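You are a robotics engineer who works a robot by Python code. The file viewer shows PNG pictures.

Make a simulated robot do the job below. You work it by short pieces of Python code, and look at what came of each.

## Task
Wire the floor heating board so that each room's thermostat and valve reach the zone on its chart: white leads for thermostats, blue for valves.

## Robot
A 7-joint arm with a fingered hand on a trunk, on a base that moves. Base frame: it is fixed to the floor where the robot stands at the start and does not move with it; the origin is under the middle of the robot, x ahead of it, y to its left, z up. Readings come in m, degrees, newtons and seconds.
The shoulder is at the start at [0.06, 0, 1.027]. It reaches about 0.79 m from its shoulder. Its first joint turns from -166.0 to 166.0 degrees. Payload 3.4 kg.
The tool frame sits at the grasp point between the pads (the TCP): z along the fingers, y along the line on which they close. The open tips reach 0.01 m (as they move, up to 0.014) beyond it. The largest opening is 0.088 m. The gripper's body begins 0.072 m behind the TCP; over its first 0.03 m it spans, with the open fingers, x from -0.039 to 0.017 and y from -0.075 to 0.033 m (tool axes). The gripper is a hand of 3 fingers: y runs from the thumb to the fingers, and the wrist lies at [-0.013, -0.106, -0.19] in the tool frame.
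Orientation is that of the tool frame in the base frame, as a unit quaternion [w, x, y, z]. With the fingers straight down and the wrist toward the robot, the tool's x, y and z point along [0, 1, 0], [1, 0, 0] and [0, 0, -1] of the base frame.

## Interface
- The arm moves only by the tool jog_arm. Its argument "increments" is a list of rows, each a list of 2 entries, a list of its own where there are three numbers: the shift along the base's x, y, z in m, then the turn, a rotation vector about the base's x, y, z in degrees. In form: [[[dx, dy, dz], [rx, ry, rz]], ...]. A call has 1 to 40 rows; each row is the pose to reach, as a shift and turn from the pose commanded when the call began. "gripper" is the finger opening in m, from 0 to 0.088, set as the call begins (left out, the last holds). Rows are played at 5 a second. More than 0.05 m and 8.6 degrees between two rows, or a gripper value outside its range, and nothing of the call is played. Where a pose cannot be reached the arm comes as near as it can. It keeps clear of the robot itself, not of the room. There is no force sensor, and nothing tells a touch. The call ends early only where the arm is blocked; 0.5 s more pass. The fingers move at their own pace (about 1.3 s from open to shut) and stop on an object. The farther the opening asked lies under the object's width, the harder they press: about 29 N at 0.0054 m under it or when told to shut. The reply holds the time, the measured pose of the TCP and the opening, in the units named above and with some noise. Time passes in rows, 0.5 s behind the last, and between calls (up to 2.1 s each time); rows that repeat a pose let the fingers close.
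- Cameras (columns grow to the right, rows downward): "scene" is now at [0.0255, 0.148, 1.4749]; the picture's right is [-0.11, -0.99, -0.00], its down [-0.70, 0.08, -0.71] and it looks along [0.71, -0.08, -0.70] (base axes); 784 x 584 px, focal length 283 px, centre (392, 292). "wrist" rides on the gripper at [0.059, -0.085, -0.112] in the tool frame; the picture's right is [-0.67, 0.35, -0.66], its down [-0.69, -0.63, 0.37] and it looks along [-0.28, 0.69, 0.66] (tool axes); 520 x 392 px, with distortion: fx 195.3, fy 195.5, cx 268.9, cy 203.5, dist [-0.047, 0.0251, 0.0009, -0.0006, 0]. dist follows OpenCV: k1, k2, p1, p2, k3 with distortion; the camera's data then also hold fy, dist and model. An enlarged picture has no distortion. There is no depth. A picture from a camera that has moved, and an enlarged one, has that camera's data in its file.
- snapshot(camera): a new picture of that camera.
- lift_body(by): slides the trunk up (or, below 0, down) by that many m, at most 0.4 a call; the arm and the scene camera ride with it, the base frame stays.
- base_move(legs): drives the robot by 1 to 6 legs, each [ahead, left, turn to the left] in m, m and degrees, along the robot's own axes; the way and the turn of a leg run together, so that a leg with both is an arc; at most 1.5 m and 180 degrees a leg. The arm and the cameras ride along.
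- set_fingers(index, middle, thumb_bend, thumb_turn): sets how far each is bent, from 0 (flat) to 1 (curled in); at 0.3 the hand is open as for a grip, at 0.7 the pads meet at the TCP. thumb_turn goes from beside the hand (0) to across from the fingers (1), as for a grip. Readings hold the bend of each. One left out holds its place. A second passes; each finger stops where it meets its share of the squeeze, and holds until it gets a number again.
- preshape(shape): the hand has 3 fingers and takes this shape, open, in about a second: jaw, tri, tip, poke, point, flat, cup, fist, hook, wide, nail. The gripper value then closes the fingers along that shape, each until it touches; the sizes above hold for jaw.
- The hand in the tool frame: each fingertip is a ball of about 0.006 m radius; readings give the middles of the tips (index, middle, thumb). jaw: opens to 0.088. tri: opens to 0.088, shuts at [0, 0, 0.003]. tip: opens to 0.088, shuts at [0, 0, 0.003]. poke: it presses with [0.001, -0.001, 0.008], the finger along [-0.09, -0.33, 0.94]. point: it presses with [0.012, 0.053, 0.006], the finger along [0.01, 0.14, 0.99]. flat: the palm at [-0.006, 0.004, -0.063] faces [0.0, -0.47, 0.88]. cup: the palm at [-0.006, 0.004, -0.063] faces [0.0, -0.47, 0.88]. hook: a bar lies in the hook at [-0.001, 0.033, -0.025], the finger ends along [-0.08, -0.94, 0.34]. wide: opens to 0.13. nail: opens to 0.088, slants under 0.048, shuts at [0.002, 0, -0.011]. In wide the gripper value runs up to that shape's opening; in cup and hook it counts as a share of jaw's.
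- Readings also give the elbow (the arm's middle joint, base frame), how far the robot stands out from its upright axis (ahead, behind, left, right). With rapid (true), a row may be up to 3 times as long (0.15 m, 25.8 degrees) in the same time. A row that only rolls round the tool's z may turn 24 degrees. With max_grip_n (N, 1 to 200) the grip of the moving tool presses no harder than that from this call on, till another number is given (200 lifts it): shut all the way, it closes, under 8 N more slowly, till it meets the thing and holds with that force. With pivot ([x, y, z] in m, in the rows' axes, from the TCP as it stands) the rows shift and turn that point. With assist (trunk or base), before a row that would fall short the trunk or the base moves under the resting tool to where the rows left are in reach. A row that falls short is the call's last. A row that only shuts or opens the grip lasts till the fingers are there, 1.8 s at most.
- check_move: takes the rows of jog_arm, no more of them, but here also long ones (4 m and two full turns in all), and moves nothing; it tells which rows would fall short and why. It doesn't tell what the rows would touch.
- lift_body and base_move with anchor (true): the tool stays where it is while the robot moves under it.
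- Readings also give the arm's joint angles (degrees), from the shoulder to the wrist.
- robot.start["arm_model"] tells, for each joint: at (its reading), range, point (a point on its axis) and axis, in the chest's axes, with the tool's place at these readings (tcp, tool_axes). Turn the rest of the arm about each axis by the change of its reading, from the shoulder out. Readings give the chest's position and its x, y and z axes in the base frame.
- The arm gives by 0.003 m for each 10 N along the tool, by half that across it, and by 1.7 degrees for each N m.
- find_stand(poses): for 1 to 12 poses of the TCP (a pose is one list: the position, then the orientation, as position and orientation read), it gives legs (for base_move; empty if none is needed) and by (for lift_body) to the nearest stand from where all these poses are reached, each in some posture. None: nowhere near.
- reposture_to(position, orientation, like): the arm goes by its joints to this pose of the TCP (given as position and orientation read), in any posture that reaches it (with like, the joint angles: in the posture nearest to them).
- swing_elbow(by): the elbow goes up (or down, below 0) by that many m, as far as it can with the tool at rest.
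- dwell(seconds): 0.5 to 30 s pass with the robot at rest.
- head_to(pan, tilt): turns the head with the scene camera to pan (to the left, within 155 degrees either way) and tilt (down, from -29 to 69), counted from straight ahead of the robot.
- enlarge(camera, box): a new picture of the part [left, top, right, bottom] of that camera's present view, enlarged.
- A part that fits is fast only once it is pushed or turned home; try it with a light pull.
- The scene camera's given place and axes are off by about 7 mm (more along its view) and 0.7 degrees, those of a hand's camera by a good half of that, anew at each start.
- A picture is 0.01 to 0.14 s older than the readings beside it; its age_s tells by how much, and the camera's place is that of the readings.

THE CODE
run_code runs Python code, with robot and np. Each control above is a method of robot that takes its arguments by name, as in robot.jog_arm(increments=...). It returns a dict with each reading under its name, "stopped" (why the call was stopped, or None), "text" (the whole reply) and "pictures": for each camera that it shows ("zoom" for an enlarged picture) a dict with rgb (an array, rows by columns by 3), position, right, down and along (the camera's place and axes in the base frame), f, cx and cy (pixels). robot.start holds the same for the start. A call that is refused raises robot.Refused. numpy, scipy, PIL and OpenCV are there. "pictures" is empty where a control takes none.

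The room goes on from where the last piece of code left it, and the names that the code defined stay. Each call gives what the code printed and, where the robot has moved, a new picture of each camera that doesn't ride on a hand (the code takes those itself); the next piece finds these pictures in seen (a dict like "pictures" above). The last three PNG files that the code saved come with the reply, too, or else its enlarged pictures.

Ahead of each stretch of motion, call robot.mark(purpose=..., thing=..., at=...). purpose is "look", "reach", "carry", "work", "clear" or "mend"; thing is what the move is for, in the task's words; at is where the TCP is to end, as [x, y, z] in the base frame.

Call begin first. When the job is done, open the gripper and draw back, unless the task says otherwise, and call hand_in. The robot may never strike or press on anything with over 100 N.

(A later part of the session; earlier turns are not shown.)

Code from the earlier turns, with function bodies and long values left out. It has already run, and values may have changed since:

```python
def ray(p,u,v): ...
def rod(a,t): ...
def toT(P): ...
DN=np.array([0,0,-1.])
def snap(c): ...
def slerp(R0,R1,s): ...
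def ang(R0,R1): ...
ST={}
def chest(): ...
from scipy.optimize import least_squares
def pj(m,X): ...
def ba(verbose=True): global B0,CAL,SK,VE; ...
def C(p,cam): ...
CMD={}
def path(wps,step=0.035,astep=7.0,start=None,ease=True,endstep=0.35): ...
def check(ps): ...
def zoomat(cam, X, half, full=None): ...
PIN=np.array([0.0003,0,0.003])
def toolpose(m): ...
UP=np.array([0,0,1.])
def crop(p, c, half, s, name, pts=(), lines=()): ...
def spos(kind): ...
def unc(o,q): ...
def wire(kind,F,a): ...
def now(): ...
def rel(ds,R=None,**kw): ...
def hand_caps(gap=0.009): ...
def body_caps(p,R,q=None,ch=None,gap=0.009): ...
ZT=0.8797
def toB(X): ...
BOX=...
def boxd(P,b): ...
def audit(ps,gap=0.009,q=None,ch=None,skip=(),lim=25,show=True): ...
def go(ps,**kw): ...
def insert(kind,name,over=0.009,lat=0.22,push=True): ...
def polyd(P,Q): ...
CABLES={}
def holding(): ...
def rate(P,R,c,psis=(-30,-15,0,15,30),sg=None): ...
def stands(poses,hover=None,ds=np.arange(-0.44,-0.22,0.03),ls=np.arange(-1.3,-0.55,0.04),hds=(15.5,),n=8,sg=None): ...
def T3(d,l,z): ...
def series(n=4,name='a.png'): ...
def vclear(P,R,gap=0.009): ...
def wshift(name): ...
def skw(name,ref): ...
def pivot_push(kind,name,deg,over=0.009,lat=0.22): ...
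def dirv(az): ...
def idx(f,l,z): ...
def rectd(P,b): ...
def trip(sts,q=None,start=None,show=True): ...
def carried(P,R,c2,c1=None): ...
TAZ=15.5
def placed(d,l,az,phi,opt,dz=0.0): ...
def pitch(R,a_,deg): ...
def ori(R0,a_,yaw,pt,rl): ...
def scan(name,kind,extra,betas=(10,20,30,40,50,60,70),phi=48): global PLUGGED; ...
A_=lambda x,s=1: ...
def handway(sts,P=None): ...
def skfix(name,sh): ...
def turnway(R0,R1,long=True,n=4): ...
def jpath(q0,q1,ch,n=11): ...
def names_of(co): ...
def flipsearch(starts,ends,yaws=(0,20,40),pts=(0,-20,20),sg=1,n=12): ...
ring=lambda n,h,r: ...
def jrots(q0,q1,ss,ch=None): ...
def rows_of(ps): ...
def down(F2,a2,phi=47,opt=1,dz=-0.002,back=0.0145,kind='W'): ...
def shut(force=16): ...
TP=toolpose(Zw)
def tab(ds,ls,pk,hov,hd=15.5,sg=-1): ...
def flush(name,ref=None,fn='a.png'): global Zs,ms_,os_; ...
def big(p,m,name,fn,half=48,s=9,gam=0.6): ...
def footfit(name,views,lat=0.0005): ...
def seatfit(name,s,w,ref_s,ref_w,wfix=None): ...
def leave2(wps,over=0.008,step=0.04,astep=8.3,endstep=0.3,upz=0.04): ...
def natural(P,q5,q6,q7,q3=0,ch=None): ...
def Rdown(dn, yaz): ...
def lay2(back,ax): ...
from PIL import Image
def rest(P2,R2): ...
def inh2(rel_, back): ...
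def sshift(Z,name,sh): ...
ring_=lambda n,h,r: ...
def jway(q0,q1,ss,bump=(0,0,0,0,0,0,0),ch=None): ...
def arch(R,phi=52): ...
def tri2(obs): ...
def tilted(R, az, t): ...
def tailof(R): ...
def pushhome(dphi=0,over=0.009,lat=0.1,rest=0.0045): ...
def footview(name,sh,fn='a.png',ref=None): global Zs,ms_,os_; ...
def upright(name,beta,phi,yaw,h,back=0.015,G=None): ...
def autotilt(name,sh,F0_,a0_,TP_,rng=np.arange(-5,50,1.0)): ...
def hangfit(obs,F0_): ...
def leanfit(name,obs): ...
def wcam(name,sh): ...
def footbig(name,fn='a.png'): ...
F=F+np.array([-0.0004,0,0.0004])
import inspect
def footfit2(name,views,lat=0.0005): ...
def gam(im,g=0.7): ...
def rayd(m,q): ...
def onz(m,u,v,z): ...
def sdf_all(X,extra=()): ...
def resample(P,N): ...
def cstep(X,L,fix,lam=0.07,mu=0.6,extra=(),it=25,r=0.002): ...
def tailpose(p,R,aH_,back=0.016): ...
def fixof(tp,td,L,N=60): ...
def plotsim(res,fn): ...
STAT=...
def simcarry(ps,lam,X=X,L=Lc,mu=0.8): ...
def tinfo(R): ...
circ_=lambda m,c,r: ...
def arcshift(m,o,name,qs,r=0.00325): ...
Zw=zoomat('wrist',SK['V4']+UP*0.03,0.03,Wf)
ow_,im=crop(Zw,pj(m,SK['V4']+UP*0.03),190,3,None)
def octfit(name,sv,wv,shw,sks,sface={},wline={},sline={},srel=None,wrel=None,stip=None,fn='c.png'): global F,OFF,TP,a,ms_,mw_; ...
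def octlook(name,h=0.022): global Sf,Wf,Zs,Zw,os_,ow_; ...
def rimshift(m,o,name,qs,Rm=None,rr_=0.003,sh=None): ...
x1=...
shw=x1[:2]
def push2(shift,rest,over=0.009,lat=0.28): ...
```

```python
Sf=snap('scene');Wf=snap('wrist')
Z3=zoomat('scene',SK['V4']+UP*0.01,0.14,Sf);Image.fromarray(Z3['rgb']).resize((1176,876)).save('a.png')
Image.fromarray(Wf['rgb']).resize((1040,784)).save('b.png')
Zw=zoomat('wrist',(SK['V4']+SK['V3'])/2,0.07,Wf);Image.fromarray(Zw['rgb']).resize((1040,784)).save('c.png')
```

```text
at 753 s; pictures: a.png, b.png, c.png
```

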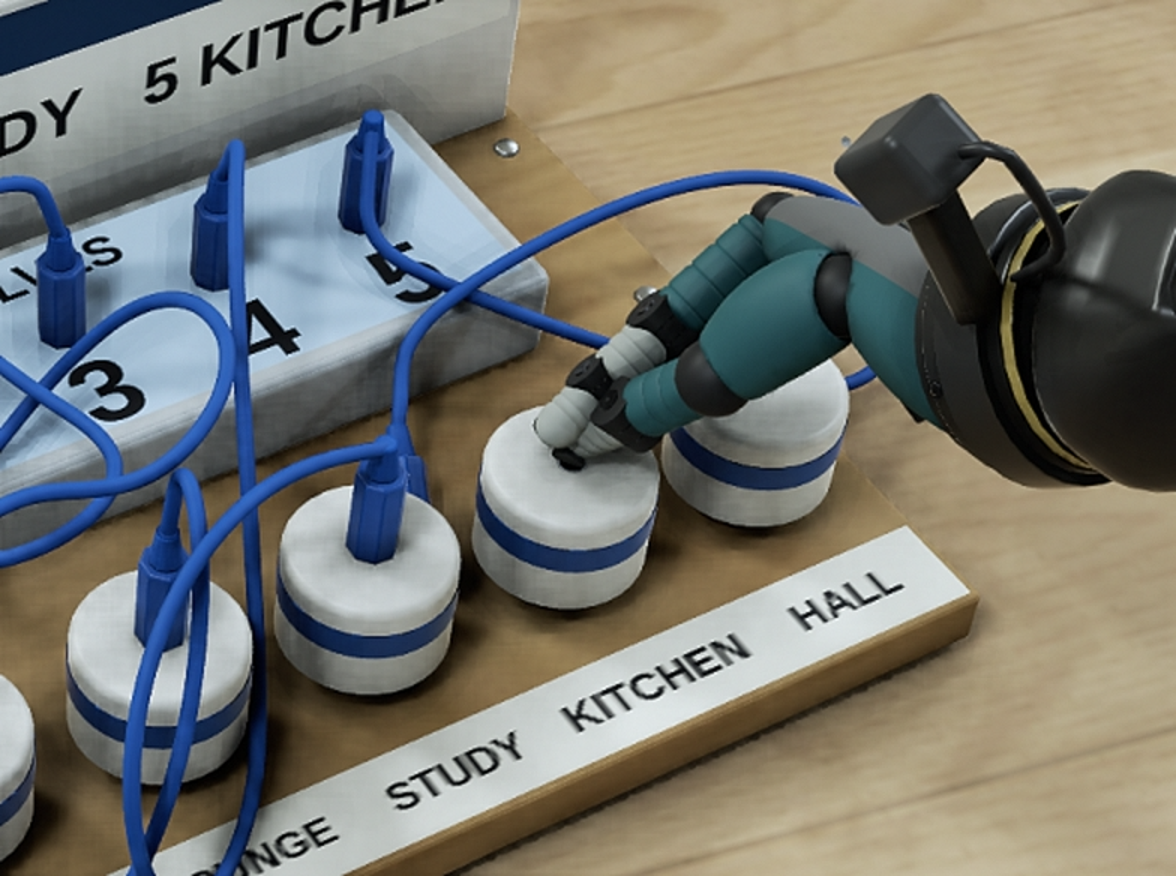

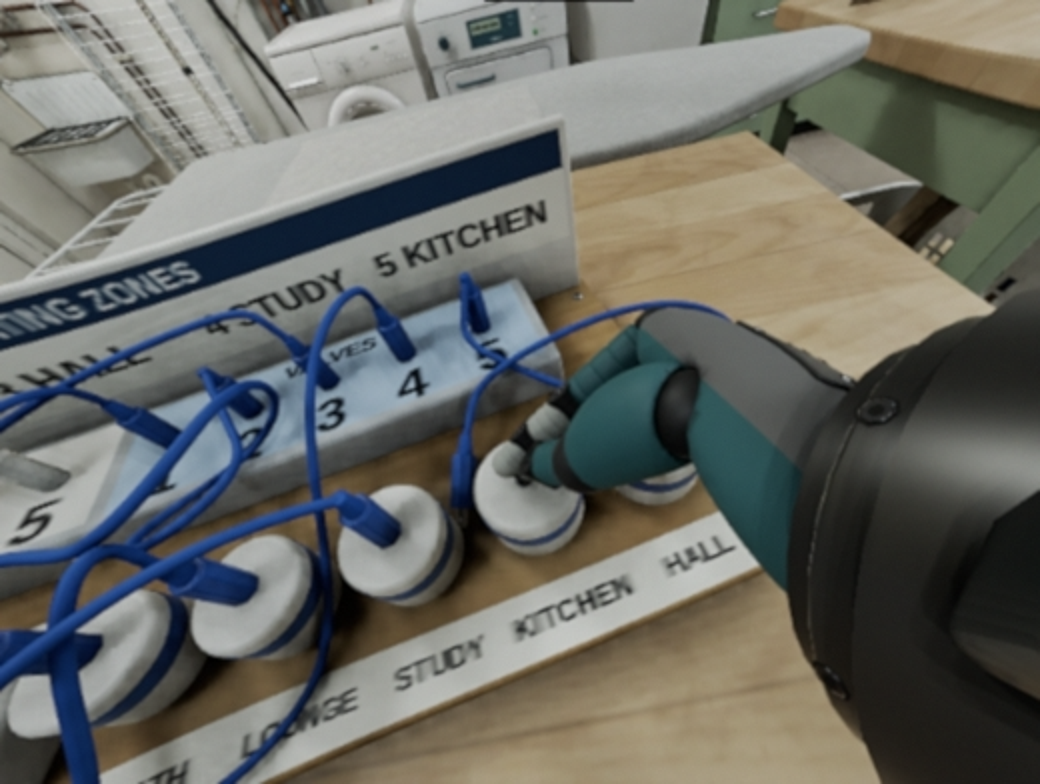

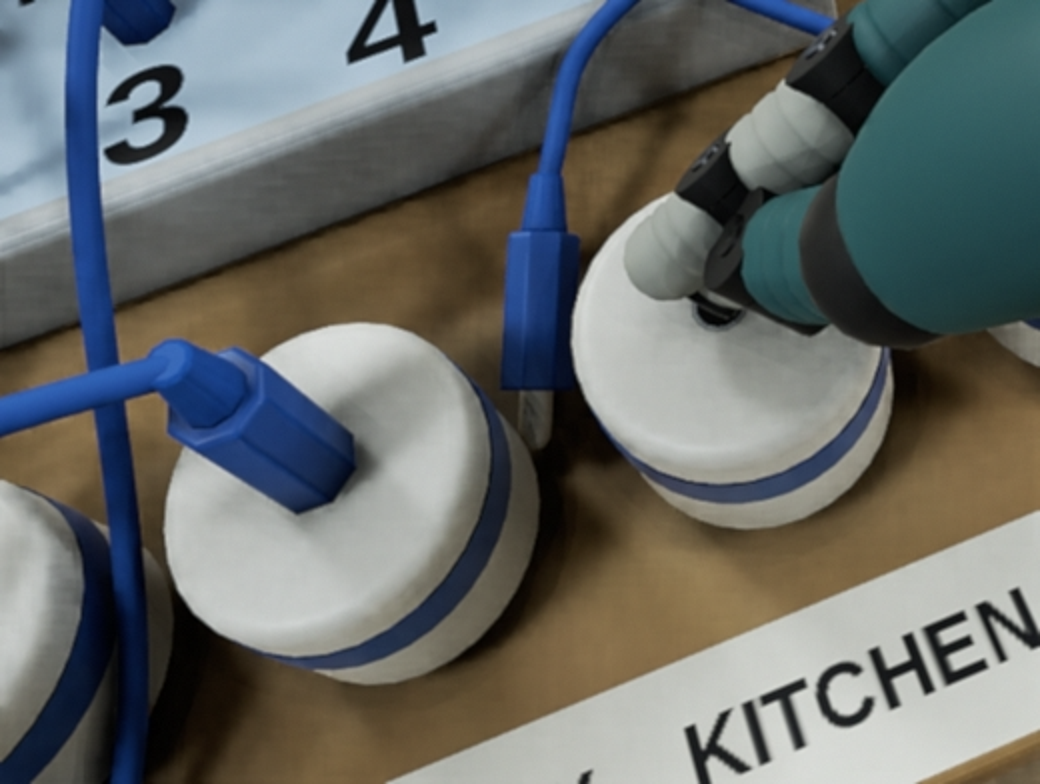

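```python
Xg=T3(0.275,-1.072,0.915)
Zs=zoomat('scene',Xg,0.05,Sf);Zw=zoomat('wrist',Xg,0.05,Wf)
m=C(Zs,'scene');os_,im=crop(Zs,pj(m,Xg),110,5,None);gam(im,0.6).save('a.png')
m=C(Zw,'wrist');ow_,im=crop(Zw,pj(m,Xg),190,3,None);gam(im,0.6).save('b.png')
Zw2=zoomat('wrist',SK['V4'],0.03,Wf);m2=C(Zw2,'wrist');o3,im=crop(Zw2,pj(m2,SK['V4']),80,6,None);gam(im,0.6).save('c.png')
print(ST['fingertips'],ST['joint angles'])
```

```text
[[0.0023, -0.0044, 0.0016], [-0.007, -0.0033, -0.0397], [-0.0056, 0.002, 0.0005]] [85.8, 68.9, 67.6, 93.9, -24.5, 28.9, 17.4]
at 756 s; pictures: a.png, b.png, c.png
```

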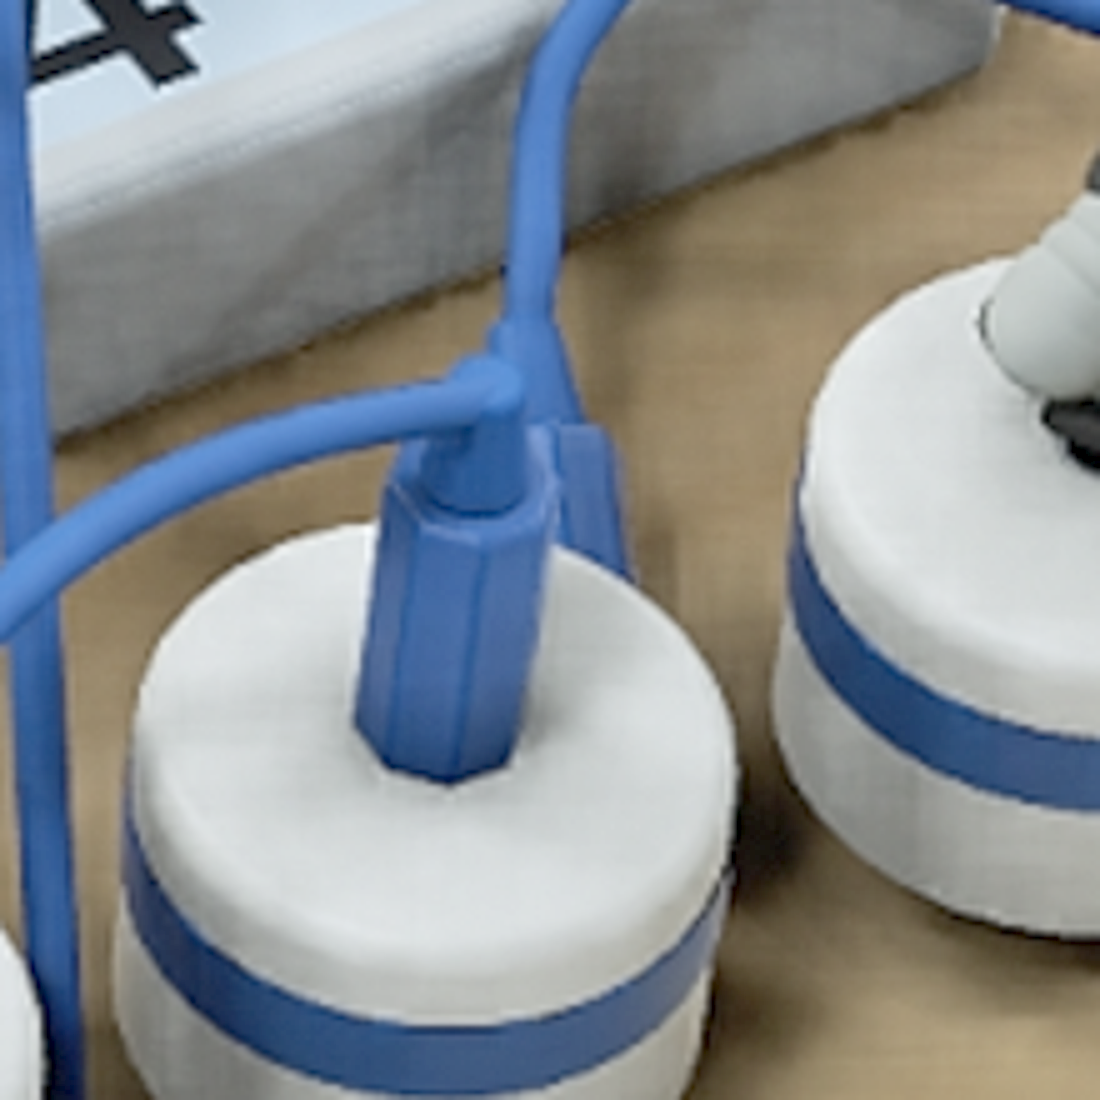

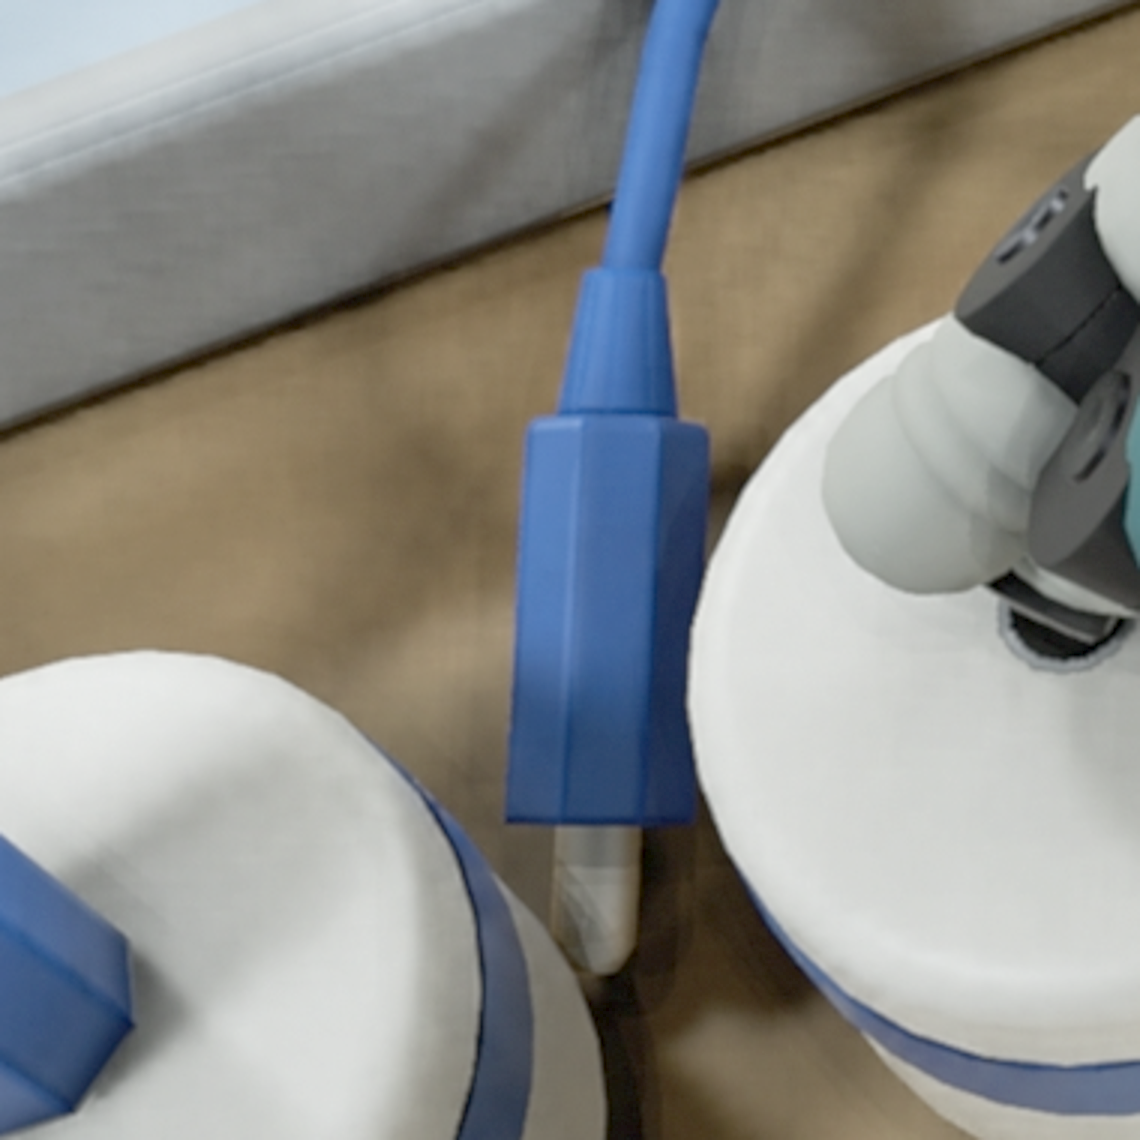

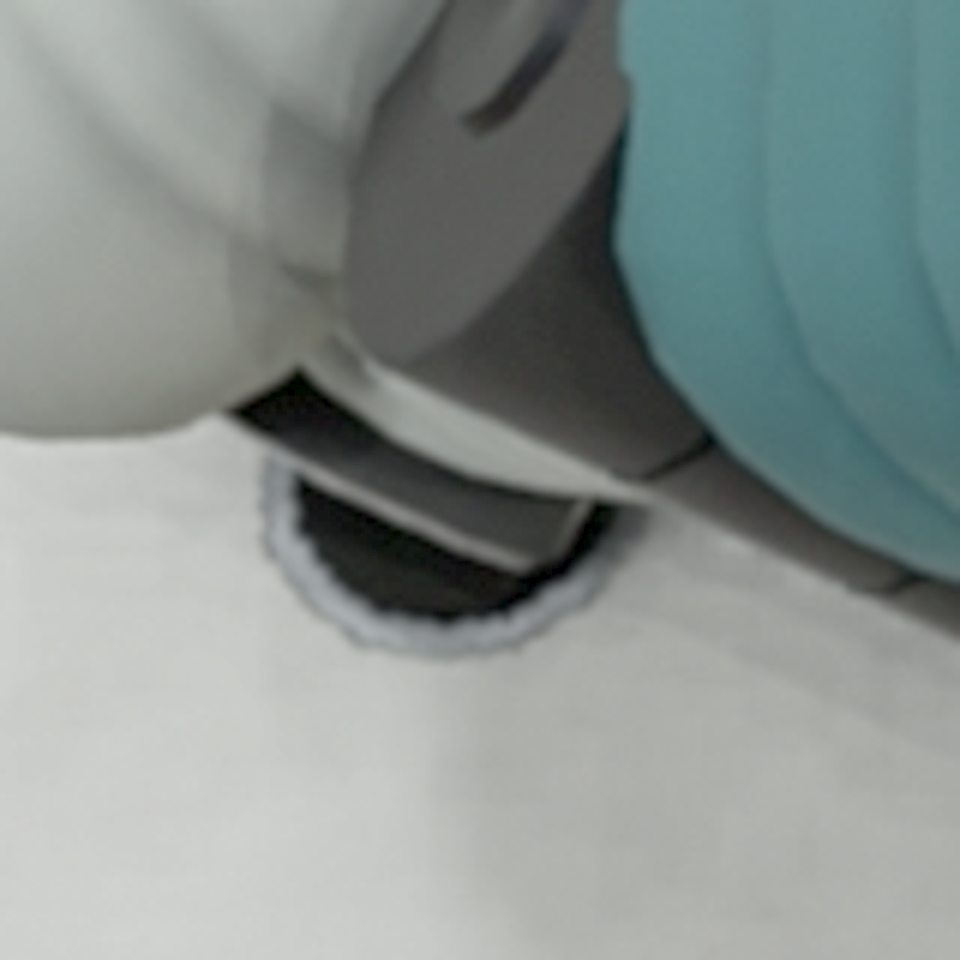

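```python
shw=arcshift(m2,o3,'V4',[(296,490),(315,555),(365,603),(440,622),(520,607),(585,555)])
mw=wcam('V4',shw);ms=sshift(Zs,'V4',(-1.17,-0.3));S=spos('B')
def freefit(obs,F0_,a0_):
    def un(x):
        a_=np.array([np.cos(x[3])*np.cos(x[4]),np.sin(x[3])*np.cos(x[4]),np.sin(x[4])]);return x[:3],a_
    def res(x):
        F_,a_=un(x);return np.concatenate([(pj(m,F_+S[k]*a_)-unc(o,q))*((F_-m['position'])@m['along'])/m['f']/sd for m,o,k,q,sd in obs])
    f=least_squares(res,np.r_[F0_,np.arctan2(a0_[1],a0_[0]),np.arcsin(a0_[2])],x_scale=[1e-3]*3+[.03]*2);F_,a_=un(f.x);sd=np.sqrt(np.diag(np.linalg.inv(f.jac.T@f.jac)))
    print('face',toT(F_),F_[2],'table az %.1f incl %.1f'%((np.degrees(f.x[3])-TAZ)%360,np.degrees(f.x[4])),'sd',np.round(sd[:3]*1e3,2),np.round(np.degrees(sd[3:]),1),'res',np.round(f.fun,1));return F_,a_
Fg,ag=freefit([(mw,ow_,'tip',(597,930),.0003),(mw,ow_,'face',(601,823),.00015),(mw,ow_,'back',(618,414),.00015),(mw,ow_,'rel',(624,270),.00015),(ms,os_,'rel',(527,325),.0003),(ms,os_,'back',(548,425),.0005)],T3(0.26,-1.075,0.905),dirv(TAZ+190)*0.9+DN*0.43)
v=Fg-mw['position'];print('edge-on check deg',np.degrees(np.arcsin(v@ag/np.linalg.norm(v))))
for n in('V3','V4'):
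    print(n,toT(SK[n]),SK[n][2],[round(float(np.linalg.norm((Fg-s*ag-SK[n])[:2]))*1000,1) for s in(-0.0095,0,0.016,0.026,0.036)])
print(toB(np.array([Fg,Fg-0.016*ag,Fg-0.036*ag,SK['V4'],SK['ZV4']])))
```

```text
shift [-0.4565 -0.2613] [-0.01  0.    0.01 -0.02  0.02 -0.01]
face [ 0.2597 -1.0722] 0.9093454549600556 table az 169.9 incl -16.7 sd [0.6  0.74 1.78] [1.1 2.9] res [-0.1 -0.6  0.  -1.  -0.1  1.3 -0.1  0.4  0.3 -1.4  0.4  1.4]
edge-on check deg -4.842088792102975
V3 [ 0.2426 -1.0489] 0.9371949274760558 [23.1, 28.8, 41.3, 49.9, 58.8]
V4 [ 0.2535 -1.1071] 0.9371949274760558 [36.6, 35.5, 38.6, 43.3, 49.4]
[[-0.0946 -0.3917  0.9093]
 [-0.0802 -0.3972  0.914 ]
 [-0.0623 -0.4039  0.9197]
 [-0.1071 -0.4249  0.9372]
 [ 0.0002 -0.3848  0.9292]]
at 756 s; pictures: none, as the robot has not moved
```

```python
for c in hand_caps(0.014): print(np.round(c[0],3),np.round(c[1],3),c[2],c[3])
Sf=snap('scene');Wf=snap('wrist');Xg=T3(0.3,-1.12,0.945)
Zs=zoomat('scene',Xg,0.11,Sf);Zw=zoomat('wrist',Xg,0.1,Wf)
Image.fromarray(Zs['rgb']).resize((1176,876),Image.BICUBIC).save('a.png');Image.fromarray(Zw['rgb']).resize((1040,784),Image.BICUBIC).save('b.png')
```

```text
[ 0.008  0.026 -0.063] [ 0.004  0.03  -0.028] 0.0085 finger
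[ 0.004  0.03  -0.028] [ 0.002  0.021 -0.009] 0.008 finger
[ 0.002  0.021 -0.009] [0.001 0.013 0.003] 0.006 tip
[ 0.004 -0.023 -0.07 ] [ 0.002 -0.025 -0.035] 0.012 finger
[ 0.002 -0.025 -0.035] [ 0.001 -0.02  -0.012] 0.0085 finger
[ 0.001 -0.02  -0.012] [ 0.    -0.013  0.002] 0.006 tip
[-0.014  0.024 -0.064] [-0.014  0.028 -0.022] 0.0085 mid
[-0.014  0.028 -0.022] [-0.01   0.003 -0.025] 0.0075 mid
[-0.01   0.003 -0.025] [-0.008 -0.003 -0.042] 0.006 mid
[ 0.005  0.02  -0.072] [-0.001 -0.035 -0.1  ] 0.012 palm
[-0.012  0.02  -0.072] [-0.012 -0.035 -0.1  ] 0.012 palm
[-0.027  0.02  -0.072] [-0.023 -0.035 -0.1  ] 0.012 palm
[-0.013 -0.061 -0.13 ] [-0.013 -0.049 -0.114] 0.036 flange
[-0.013 -0.106 -0.19 ] [-0.013 -0.07  -0.142] 0.04 wrist
[ 0.062 -0.094 -0.124] [ 0.062 -0.094 -0.124] 0.019 cam
at 759 s; pictures: a.png, b.png
```

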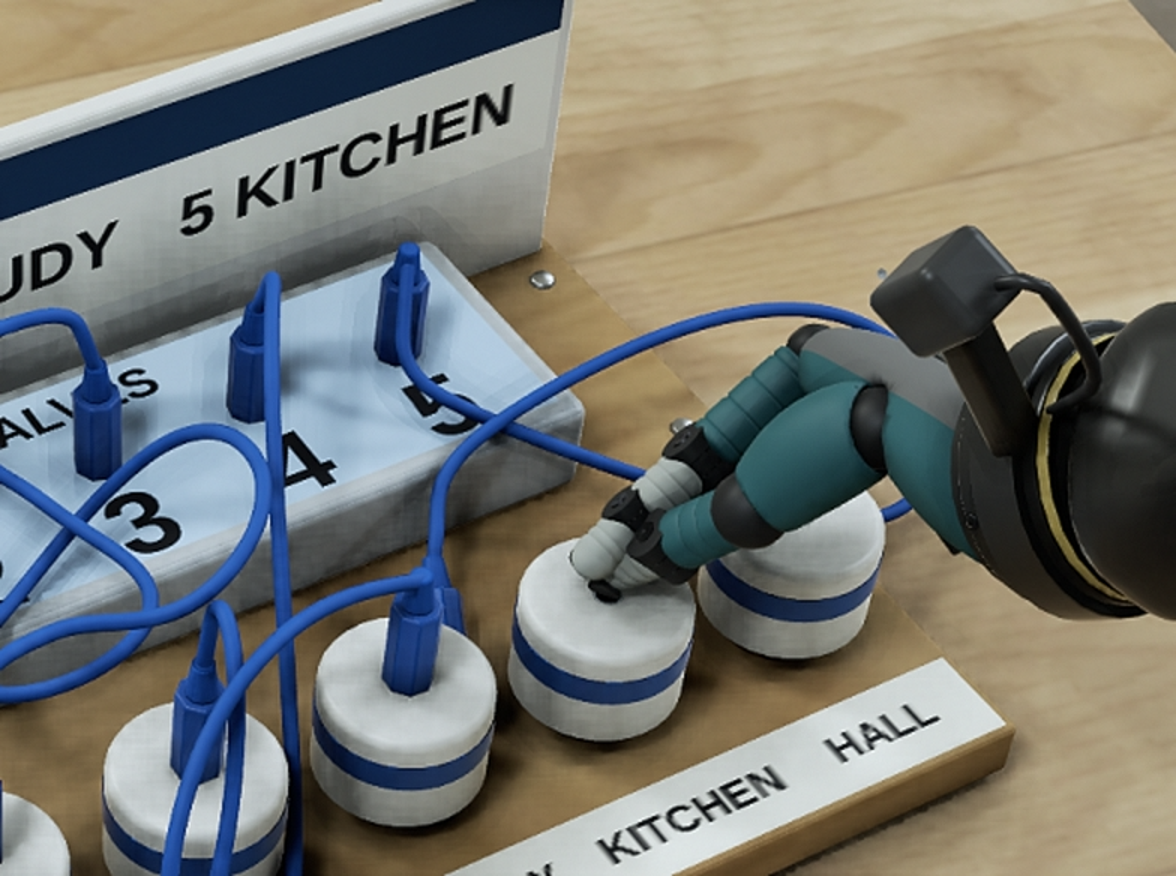

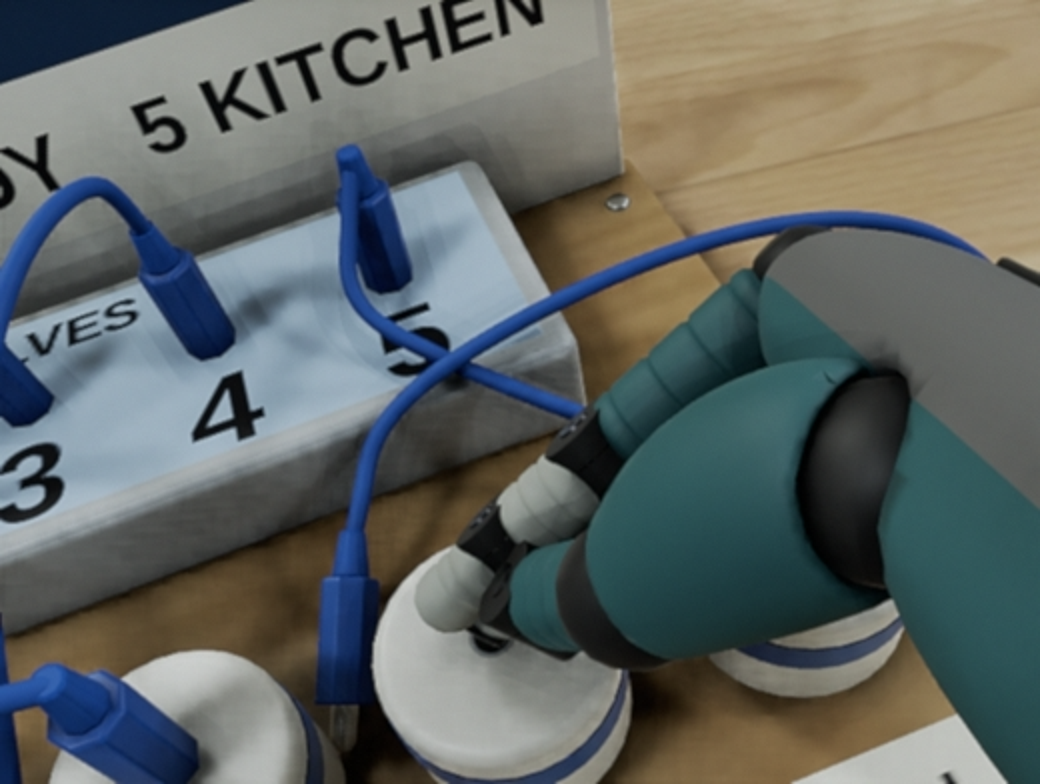

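```python
mw=wcam('V4',shw);ms=sshift(Zs,'V4',(-1.17,-0.3))
ps_=np.array([(434,560),(436,530),(438,505),(450,468),(490,428),(550,390),(620,352),(700,322),(780,309),(850,316),(885,332)])/1.5
pw_=np.array([(353,530),(362,485),(377,435),(410,397),(470,352),(550,307),(650,260),(750,230),(840,218),(920,228)])/2
ARC=[]
for q in pw_:
    o_,d_=ray(mw,*q);ts=np.arange(0.12,0.24,0.0003);Xs=o_+np.outer(ts,d_);e=polyd(np.array([pj(ms,X_) for X_ in Xs]),ps_);k=e.argmin();ARC.append(Xs[k]);print(np.round(toT(Xs[k]),4),round(Xs[k][2],4),round(e[k],1))
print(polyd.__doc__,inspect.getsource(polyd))
print(toT(Fg-0.036*ag),(Fg-0.036*ag)[2])
print(list(CABLES.keys()))
```

```text
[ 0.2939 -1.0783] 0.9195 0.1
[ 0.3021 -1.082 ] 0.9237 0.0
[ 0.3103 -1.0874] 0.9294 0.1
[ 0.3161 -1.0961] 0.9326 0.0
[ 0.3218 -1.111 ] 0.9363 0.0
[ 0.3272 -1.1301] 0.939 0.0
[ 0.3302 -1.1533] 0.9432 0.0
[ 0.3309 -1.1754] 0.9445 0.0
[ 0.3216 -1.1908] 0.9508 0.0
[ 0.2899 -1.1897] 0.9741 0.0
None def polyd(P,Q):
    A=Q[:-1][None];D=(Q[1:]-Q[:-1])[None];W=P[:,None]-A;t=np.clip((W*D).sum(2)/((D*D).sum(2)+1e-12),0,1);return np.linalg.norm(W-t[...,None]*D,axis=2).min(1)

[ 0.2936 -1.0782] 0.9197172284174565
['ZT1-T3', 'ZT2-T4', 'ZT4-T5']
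at 759 s; pictures: none, as the robot has not moved
```

```python
LOOPS=STAT+[(T3(0.30,-1.015,0.985),T3(0.27,-1.0,0.96),0.002),(T3(0.30,-1.015,0.985),T3(0.31,-0.98,0.975),0.002),(T3(0.343,-1.003,0.965),T3(0.343,-0.985,0.992),0.002),(T3(0.343,-0.985,0.992),T3(0.335,-0.92,0.985),0.002)]
def clear2(p,R,gap,plugs=('V1','V2','V3','ZV2','ZV3','ZV4','ZV5')):
    caps=body_caps(p,R,gap=gap);o=(gap-0.009)/2
    for sg in(1,-1): c=p+R@np.array([0.001,sg*(0.0105+o+0.004),0.0045]);caps.append((c,c,0.0035,'nail'))
    P_=np.concatenate([a_+np.outer(np.linspace(0,1,7),b_-a_) for a_,b_,r_,n in caps]);r_=np.repeat([c[2] for c in caps],7);nm=np.repeat([c[3] for c in caps],7);PB=toB(P_);D={}
    for k in('board','ctl','sign','therm'): D[k]=boxd(PB,BOX[k])-r_
    D['table']=P_[:,2]-ZT-r_
    for n in('V1','V2','V3','V4','V5'):
        d=P_-SK[n];rr_=np.hypot(d[:,0],d[:,1])-0.0188;zz=d[:,2]+0.003;D[n]=np.minimum(np.maximum(rr_,zz),0)+np.hypot(np.maximum(rr_,0),np.maximum(zz,0))-0.003-r_
    for n in plugs:
        d=P_-SK[n];h=np.clip(d[:,2],0,0.032);D['plug'+n]=np.linalg.norm(d-np.outer(h,UP),axis=1)-0.0065-r_
    D['loops']=np.min([np.linalg.norm(P_-a_-np.outer(np.clip((P_-a_)@(b_-a_)/((b_-a_)@(b_-a_)),0,1),b_-a_),axis=1)-rc for a_,b_,rc in LOOPS],axis=0)-r_
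    return {k:(round(float(v.min())*1000,1),str(nm[v.argmin()])) for k,v in D.items()}
def gpose(F_,a_,s,phi,roll,opt=1):
    l_=np.cross(UP,a_);l_/=np.linalg.norm(l_);y=rod(a_,np.radians(roll))@l_;dn=np.cross(y,a_);f=np.radians(phi);z=a_*np.cos(f)+dn*np.sin(f)
    y=y*(1 if opt==1 else -1);R=np.c_[np.cross(y,z),y,z];return F_-s*a_-R@PIN,R
out=[]
for opt in(1,2):
  for s,gap in((0.017,0.0165),(0.021,0.0165),(0.030,0.012)):
    b=[]
    for phi in range(30,150,5):
        for roll in range(-45,46,5):
            p_,R_=gpose(Fg,ag,s,phi,roll,opt);c=clear2(p_,R_,gap);k=min(c,key=lambda k:c[k][0]+(4 if k=='loops' else 0));b.append((c[k][0],phi,roll,k,c[k][1]))
    b.sort(reverse=True);print(opt,s,b[:5])
```

```text
1 0.017 [(-2.5, 35, 0, 'V4', 'mid'), (-2.9, 35, -40, 'ctl', 'finger'), (-3.5, 40, 5, 'sign', 'cam'), (-3.7, 35, -35, 'V4', 'mid'), (-3.9, 80, 30, 'sign', 'cam')]
1 0.021 [(0.1, 40, 5, 'sign', 'cam'), (-0.9, 30, -10, 'V4', 'mid'), (-1.3, 40, -40, 'V4', 'mid'), (-1.6, 35, -5, 'V4', 'mid'), (-1.6, 30, -15, 'sign', 'cam')]
1 0.03 [(2.8, 45, -30, 'V4', 'mid'), (2.5, 50, -40, 'V4', 'mid'), (1.8, 45, -25, 'V4', 'mid'), (1.4, 50, -35, 'V4', 'mid'), (1.2, 40, -25, 'sign', 'cam')]
2 0.017 [(0.9, 40, -40, 'V4', 'finger'), (0.6, 40, -45, 'board', 'nail'), (0.4, 45, -45, 'V4', 'finger'), (0.2, 40, -35, 'V4', 'finger'), (-0.3, 45, -40, 'V4', 'finger')]
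2 0.021 [(2.8, 45, -40, 'board', 'nail'), (2.5, 45, -35, 'V4', 'finger'), (1.9, 50, -40, 'V4', 'finger'), (1.9, 45, -30, 'V4', 'finger'), (1.7, 45, -45, 'board', 'nail')]
2 0.03 [(7.0, 60, -35, 'V4', 'finger'), (6.6, 60, -40, 'board', 'nail'), (6.6, 55, -20, 'ctl', 'mid'), (6.6, 55, -25, 'ctl', 'mid'), (6.5, 60, -30, 'V4', 'finger')]
at 759 s; pictures: none, as the robot has not moved
```

```python
AR,La=resample([Fg-0.026*ag,Fg-0.036*ag]+ARC[1:8],120);sa=np.linspace(0,La,121)-0.01
ch=chest();Rc=CMD['R'].copy()
for s in (-0.004,0.004,0.01,0.018,0.027,0.036,0.05,0.065,0.08):
    i=np.abs(sa-s).argmin();t_=AR[i-2]-AR[i+2];t_/=np.linalg.norm(t_);b=[]
    for opt in(1,2):
        for phi in range(30,155,10):
            for roll in range(-50,51,10):
                p_,R_=gpose(AR[i],t_,0,phi,roll,opt)
                if ang(R_,Rc)>110: continue
                c=clear2(p_,R_,0.011);k=min(c,key=lambda k:c[k][0]+(4 if k=='loops' else 0));b.append((c[k][0],opt,phi,roll,k,c[k][1],round(ang(R_,Rc)),p_,R_))
    b.sort(key=lambda x:-x[0]);sel=[]
    for x in b[:40]:
        mm,q=rate(x[7],x[8],ch,psis=(0,20,40,60))
        if mm>12: sel.append(x[:7]+(round(mm),))
        if len(sel)==3: break
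    print(s,np.round(toT(AR[i]),3),round(AR[i][2],3),sel)
```

```text
-0.004 [ 0.29  -1.077] 0.919 [(1.0, 1, 60, 0, 'V4', 'mid', 88, 26), (0.7, 1, 60, -50, 'V4', 'mid', 60, 33), (-1.4, 1, 60, -40, 'V4', 'mid', 64, 37)]
0.004 [ 0.297 -1.079] 0.921 [(4.4, 1, 50, -50, 'ctl', 'finger', 63, 27), (2.3, 1, 50, -40, 'V4', 'mid', 69, 27), (0.1, 1, 60, -50, 'V4', 'mid', 61, 46)]
0.01 [ 0.302 -1.082] 0.924 [(3.7, 1, 50, -50, 'ctl', 'tip', 62, 38), (2.7, 1, 60, -50, 'V4', 'mid', 60, 54), (2.1, 1, 50, -40, 'ctl', 'tip', 69, 36)]
0.018 [ 0.308 -1.086] 0.928 [(1.2, 1, 50, -50, 'ctl', 'tip', 65, 46), (1.2, 1, 60, -50, 'ctl', 'tip', 64, 61), (0.7, 1, 40, -50, 'ctl', 'finger', 67, 18)]
0.027 [ 0.314 -1.092] 0.931 [(2.9, 2, 60, -40, 'ctl', 'tip', 87, 36), (2.2, 2, 70, -40, 'V4', 'finger', 90, 46), (1.7, 2, 50, -30, 'ctl', 'tip', 80, 24)]
0.036 [ 0.317 -1.099] 0.933 [(2.4, 2, 90, -30, 'ctl', 'tip', 89, 50), (2.3, 2, 50, -30, 'ctl', 'tip', 74, 37), (2.3, 2, 60, -30, 'ctl', 'tip', 76, 50)]
0.05 [ 0.322 -1.112] 0.937 [(3.5, 2, 50, -10, 'ctl', 'tip', 56, 35), (3.4, 2, 60, -10, 'ctl', 'tip', 60, 52), (3.3, 2, 70, -10, 'ctl', 'tip', 66, 64)]
0.065 [ 0.326 -1.126] 0.938 [(4.0, 2, 50, -10, 'ctl', 'tip', 52, 34), (4.0, 2, 60, -10, 'ctl', 'tip', 56, 53), (4.0, 2, 70, -10, 'ctl', 'tip', 61, 64)]
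0.08 [ 0.329 -1.14 ] 0.941 [(8.2, 2, 40, -10, 'ctl', 'tip', 46, 24), (8.2, 2, 50, -10, 'ctl', 'tip', 49, 47), (8.1, 2, 50, 0, 'ctl', 'tip', 45, 37)]
at 759 s; pictures: none, as the robot has not moved
```

```python
for s,gap in ((0.019,0.017),(0.022,0.017),(0.030,0.012),(0.033,0.011)):
    b=[]
    for phi in range(35,85,5):
        for roll in range(-80,-25,5):
            p_,R_=gpose(Fg,ag,s,phi,roll,1);c=clear2(p_,R_,gap);ks=sorted(c,key=lambda k:c[k][0])[:3];b.append((c[ks[0]][0],phi,roll,[(k,)+c[k] for k in ks],p_,R_))
    b.sort(key=lambda x:-x[0]);n=0
    for x in b[:25]:
        mm,q=rate(x[4],x[5],ch,psis=(0,20,40,60),sg=1)
        if mm>5:
            print(s,x[1:4],round(mm),np.round(q),'z',np.round(x[5][:,2],2),'y',np.round(x[5][:,1],2));n+=1
            if n==3: break
```

```text
0.019 (55, -55, [('V4', -7.4, 'mid'), ('V5', -1.8, 'palm'), ('board', -1.2, 'nail')]) 22 [23. 76.  0. 24.  8. 93. 49.] z [-0.48  0.63 -0.62] y [ 0.29 -0.55 -0.78]
0.019 (50, -40, [('V4', -7.9, 'mid'), ('board', 1.6, 'nail'), ('ctl', 10.0, 'finger')]) 17 [18. 78.  0. 19. -6. 97. 57.] z [-0.49  0.45 -0.75] y [ 0.26 -0.75 -0.62]
0.022 (55, -50, [('V4', -5.5, 'mid'), ('board', 0.5, 'nail'), ('V5', 5.4, 'palm')]) 24 [22. 73.  0. 28.  4. 91. 52.] z [-0.46  0.59 -0.67] y [ 0.28 -0.62 -0.73]
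0.022 (55, -45, [('V4', -6.4, 'mid'), ('board', 1.5, 'nail'), ('V5', 8.6, 'mid')]) 28 [20. 70.  0. 34.  0. 87. 56.] z [-0.44  0.54 -0.72] y [ 0.27 -0.68 -0.68]
0.03 (55, -45, [('V4', 1.1, 'mid'), ('ctl', 4.4, 'finger'), ('board', 5.5, 'nail')]) 18 [20. 77.  0. 20.  0. 94. 56.] z [-0.44  0.54 -0.72] y [ 0.27 -0.68 -0.68]
0.03 (60, -55, [('V5', 0.3, 'palm'), ('V4', 0.6, 'mid'), ('board', 4.0, 'nail')]) 27 [24. 73.  0. 29. 11. 88. 51.] z [-0.4   0.67 -0.62] y [ 0.29 -0.55 -0.78]
0.03 (55, -40, [('V4', 0.1, 'mid'), ('board', 6.4, 'nail'), ('ctl', 6.6, 'finger')]) 25 [18. 72.  0. 28. -4. 90. 60.] z [-0.42  0.49 -0.77] y [ 0.26 -0.75 -0.62]
0.033 (55, -40, [('V4', 2.9, 'mid'), ('ctl', 4.2, 'finger'), ('board', 7.5, 'nail')]) 20 [18. 76.  0. 22. -4. 93. 60.] z [-0.42  0.49 -0.77] y [ 0.26 -0.75 -0.62]
0.033 (60, -50, [('V4', 2.5, 'mid'), ('ctl', 4.5, 'finger'), ('board', 5.9, 'nail')]) 29 [23. 70.  0. 33.  6. 86. 54.] z [-0.38  0.63 -0.68] y [ 0.28 -0.62 -0.73]
0.033 (55, -35, [('V4', 1.9, 'mid'), ('ctl', 6.2, 'finger'), ('board', 8.5, 'nail')]) 25 [17. 72.  0. 27. -8. 90. 64.] z [-0.4   0.43 -0.81] y [ 0.24 -0.8  -0.55]
at 759 s; pictures: none, as the robot has not moved
```

```python
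Pg,Rg=gpose(Fg,ag,0.032,59,-46,1);print({k:v for k,v in clear2(Pg,Rg,0.012).items() if v[0]<25})
now();p0,R0=CMD['p'].copy(),CMD['R'].copy()
dH=-Rg[:,2]*0.018+UP*0.008
for k in (1,0.66,0.33):
    print(k,{n:v for n,v in clear2(Pg+dH*k,Rg,0.012).items() if v[0]<12})
ps=path([(p0+UP*0.016-R0[:,2]*0.004,slerp(R0,Rg,0.08)),((p0+Pg+dH)/2+UP*0.022,slerp(R0,Rg,0.6)),(Pg+dH,Rg)])
Q=audit(ps+[(Pg,Rg)],gap=0.012);print(np.round(Q[::2]))
print([min((v[0],k) for k,v in clear2(p_,R_,0.012).items()) for p_,R_ in ps])
print(check(ps+[(Pg+dH/2,Rg),(Pg,Rg)]))
```

```text
{'board': (5.9, 'nail'), 'ctl': (5.9, 'finger'), 'table': (23.2, 'nail'), 'V3': (23.0, 'tip'), 'V4': (1.3, 'mid'), 'V5': (10.5, 'mid')}
1 {'ctl': (11.1, 'finger'), 'V4': (10.6, 'mid')}
0.66 {'ctl': (8.4, 'finger'), 'V4': (6.8, 'mid'), 'V5': (11.7, 'mid')}
0.33 {'ctl': (7.2, 'finger'), 'V4': (3.6, 'mid'), 'V5': (11.1, 'mid')}
rows 12 end q [ 31.  71.  31.  35. -26.  86.  65.] err 0.0002 margin 18 max dq 15 min|q6| 31 {'board': (7.2, 'tip', 11), 'ctl': (5.9, 'finger', 11), 'valves': (-0.0, 'mid', 11), 'table': (24.5, 'tip', 11)}
[[ 85.  64.  67.  93. -23.  31.  21.]
 [ 76.  55.  59.  89. -21.  37.  33.]
 [ 64.  52.  51.  81. -23.  48.  46.]
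 [ 51.  54.  43.  67. -25.  62.  56.]
 [ 39.  63.  36.  48. -27.  79.  62.]
 [ 28.  76.  31.  20. -27.  94.  61.]]
[(15.0, 'V5'), (16.9, 'V5'), (16.5, 'V5'), (16.0, 'V4'), (15.8, 'V4'), (16.3, 'V4'), (16.1, 'V4'), (13.5, 'V4'), (12.0, 'V4'), (11.3, 'V4'), (10.6, 'V4')]
every row is in reach
fingertips at the last pose, as now bent (base frame): [[0.792, -0.421, 0.921], [0.799, -0.45, 0.95], [0.786, -0.43, 0.918]]
at 762 s; pictures: scene
```

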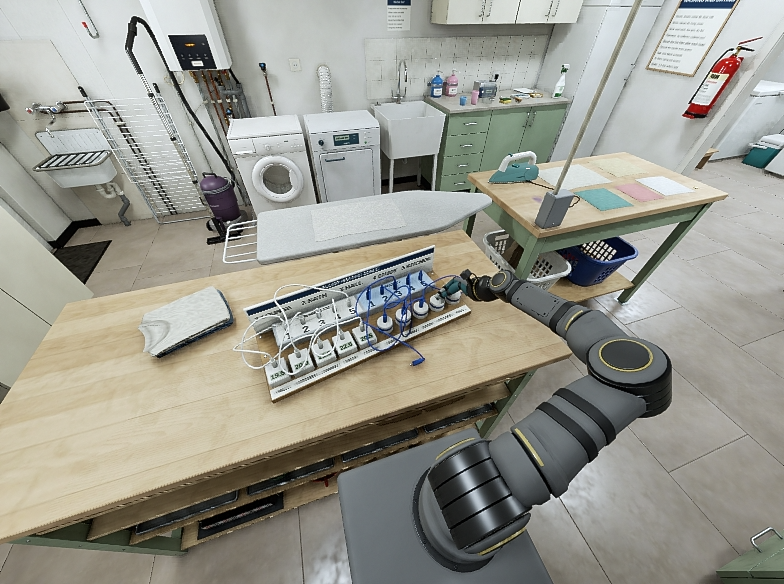

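```python
Pg,Rg=gpose(Fg,ag,0.032,60,-47,1);dH=-Rg[:,2]*0.012+UP*0.011
ps=path([(p0+UP*0.016-R0[:,2]*0.004,slerp(R0,Rg,0.08)),((p0+Pg+dH)/2+UP*0.018,slerp(R0,Rg,0.6)),(Pg+dH,Rg)],astep=6.5)
Q=audit(ps,gap=0.012);print(min(min(v[0] for v in clear2(p_,R_,0.012).values()) for p_,R_ in ps))
robot.mark(purpose='mend',thing='blue KITCHEN lead plug that slipped between the valves',at=[float(v) for v in Pg])
go(ps,gripper=0.013)
def gl(F_,a_,hw=0.035):
    global Wf,Sf,Zs,Zw,os_,ow_
    Wf=snap('wrist');Sf=snap('scene');X_=F_-0.025*a_;Zw=zoomat('wrist',X_,hw,Wf);m=C(Zw,'wrist');p,R=toolpose(Zw)
    ow_,im=crop(Zw,(260,196),196,3,None,lines=[[pj(m,x) for x in L] for L in wire('B',F_,a_)]);gam(im,0.65).save('b.png')
    Zs=zoomat('scene',X_,0.05,Sf);m=sshift(Zs,'V4',(-1.17,-0.3));os_,im=crop(Zs,pj(m,X_),110,5,None,lines=[[pj(m,x) for x in L] for L in wire('B',F_,a_)[2:]]);gam(im,0.65).save('a.png')
gl(Fg,ag);print(ST['fingertips'])
```

```text
rows 11 end q [ 31.  72.  32.  30. -26.  90.  63.] err 0.0000 margin 25 max dq 10 min|q6| 31 {'ctl': (10.9, 'finger', 10), 'valves': (-0.3, 'mid', 9)}
6.7
t 764.9 rows 11 stop None pos [ 0.7938 -0.4326  0.9391] err mm [-0.7  2.1 -1.1] deg 0.5 gap 0.0125 q [31.2, 72.8, 35.8, 29.3, -29.7, 90.5, 64.5]
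[[0.0, 0.0118, 0.0027], [-0.0068, -0.0025, -0.0391], [0.0007, -0.0132, 0.0028]]
at 765 s; pictures: scene, b.png, a.png
```

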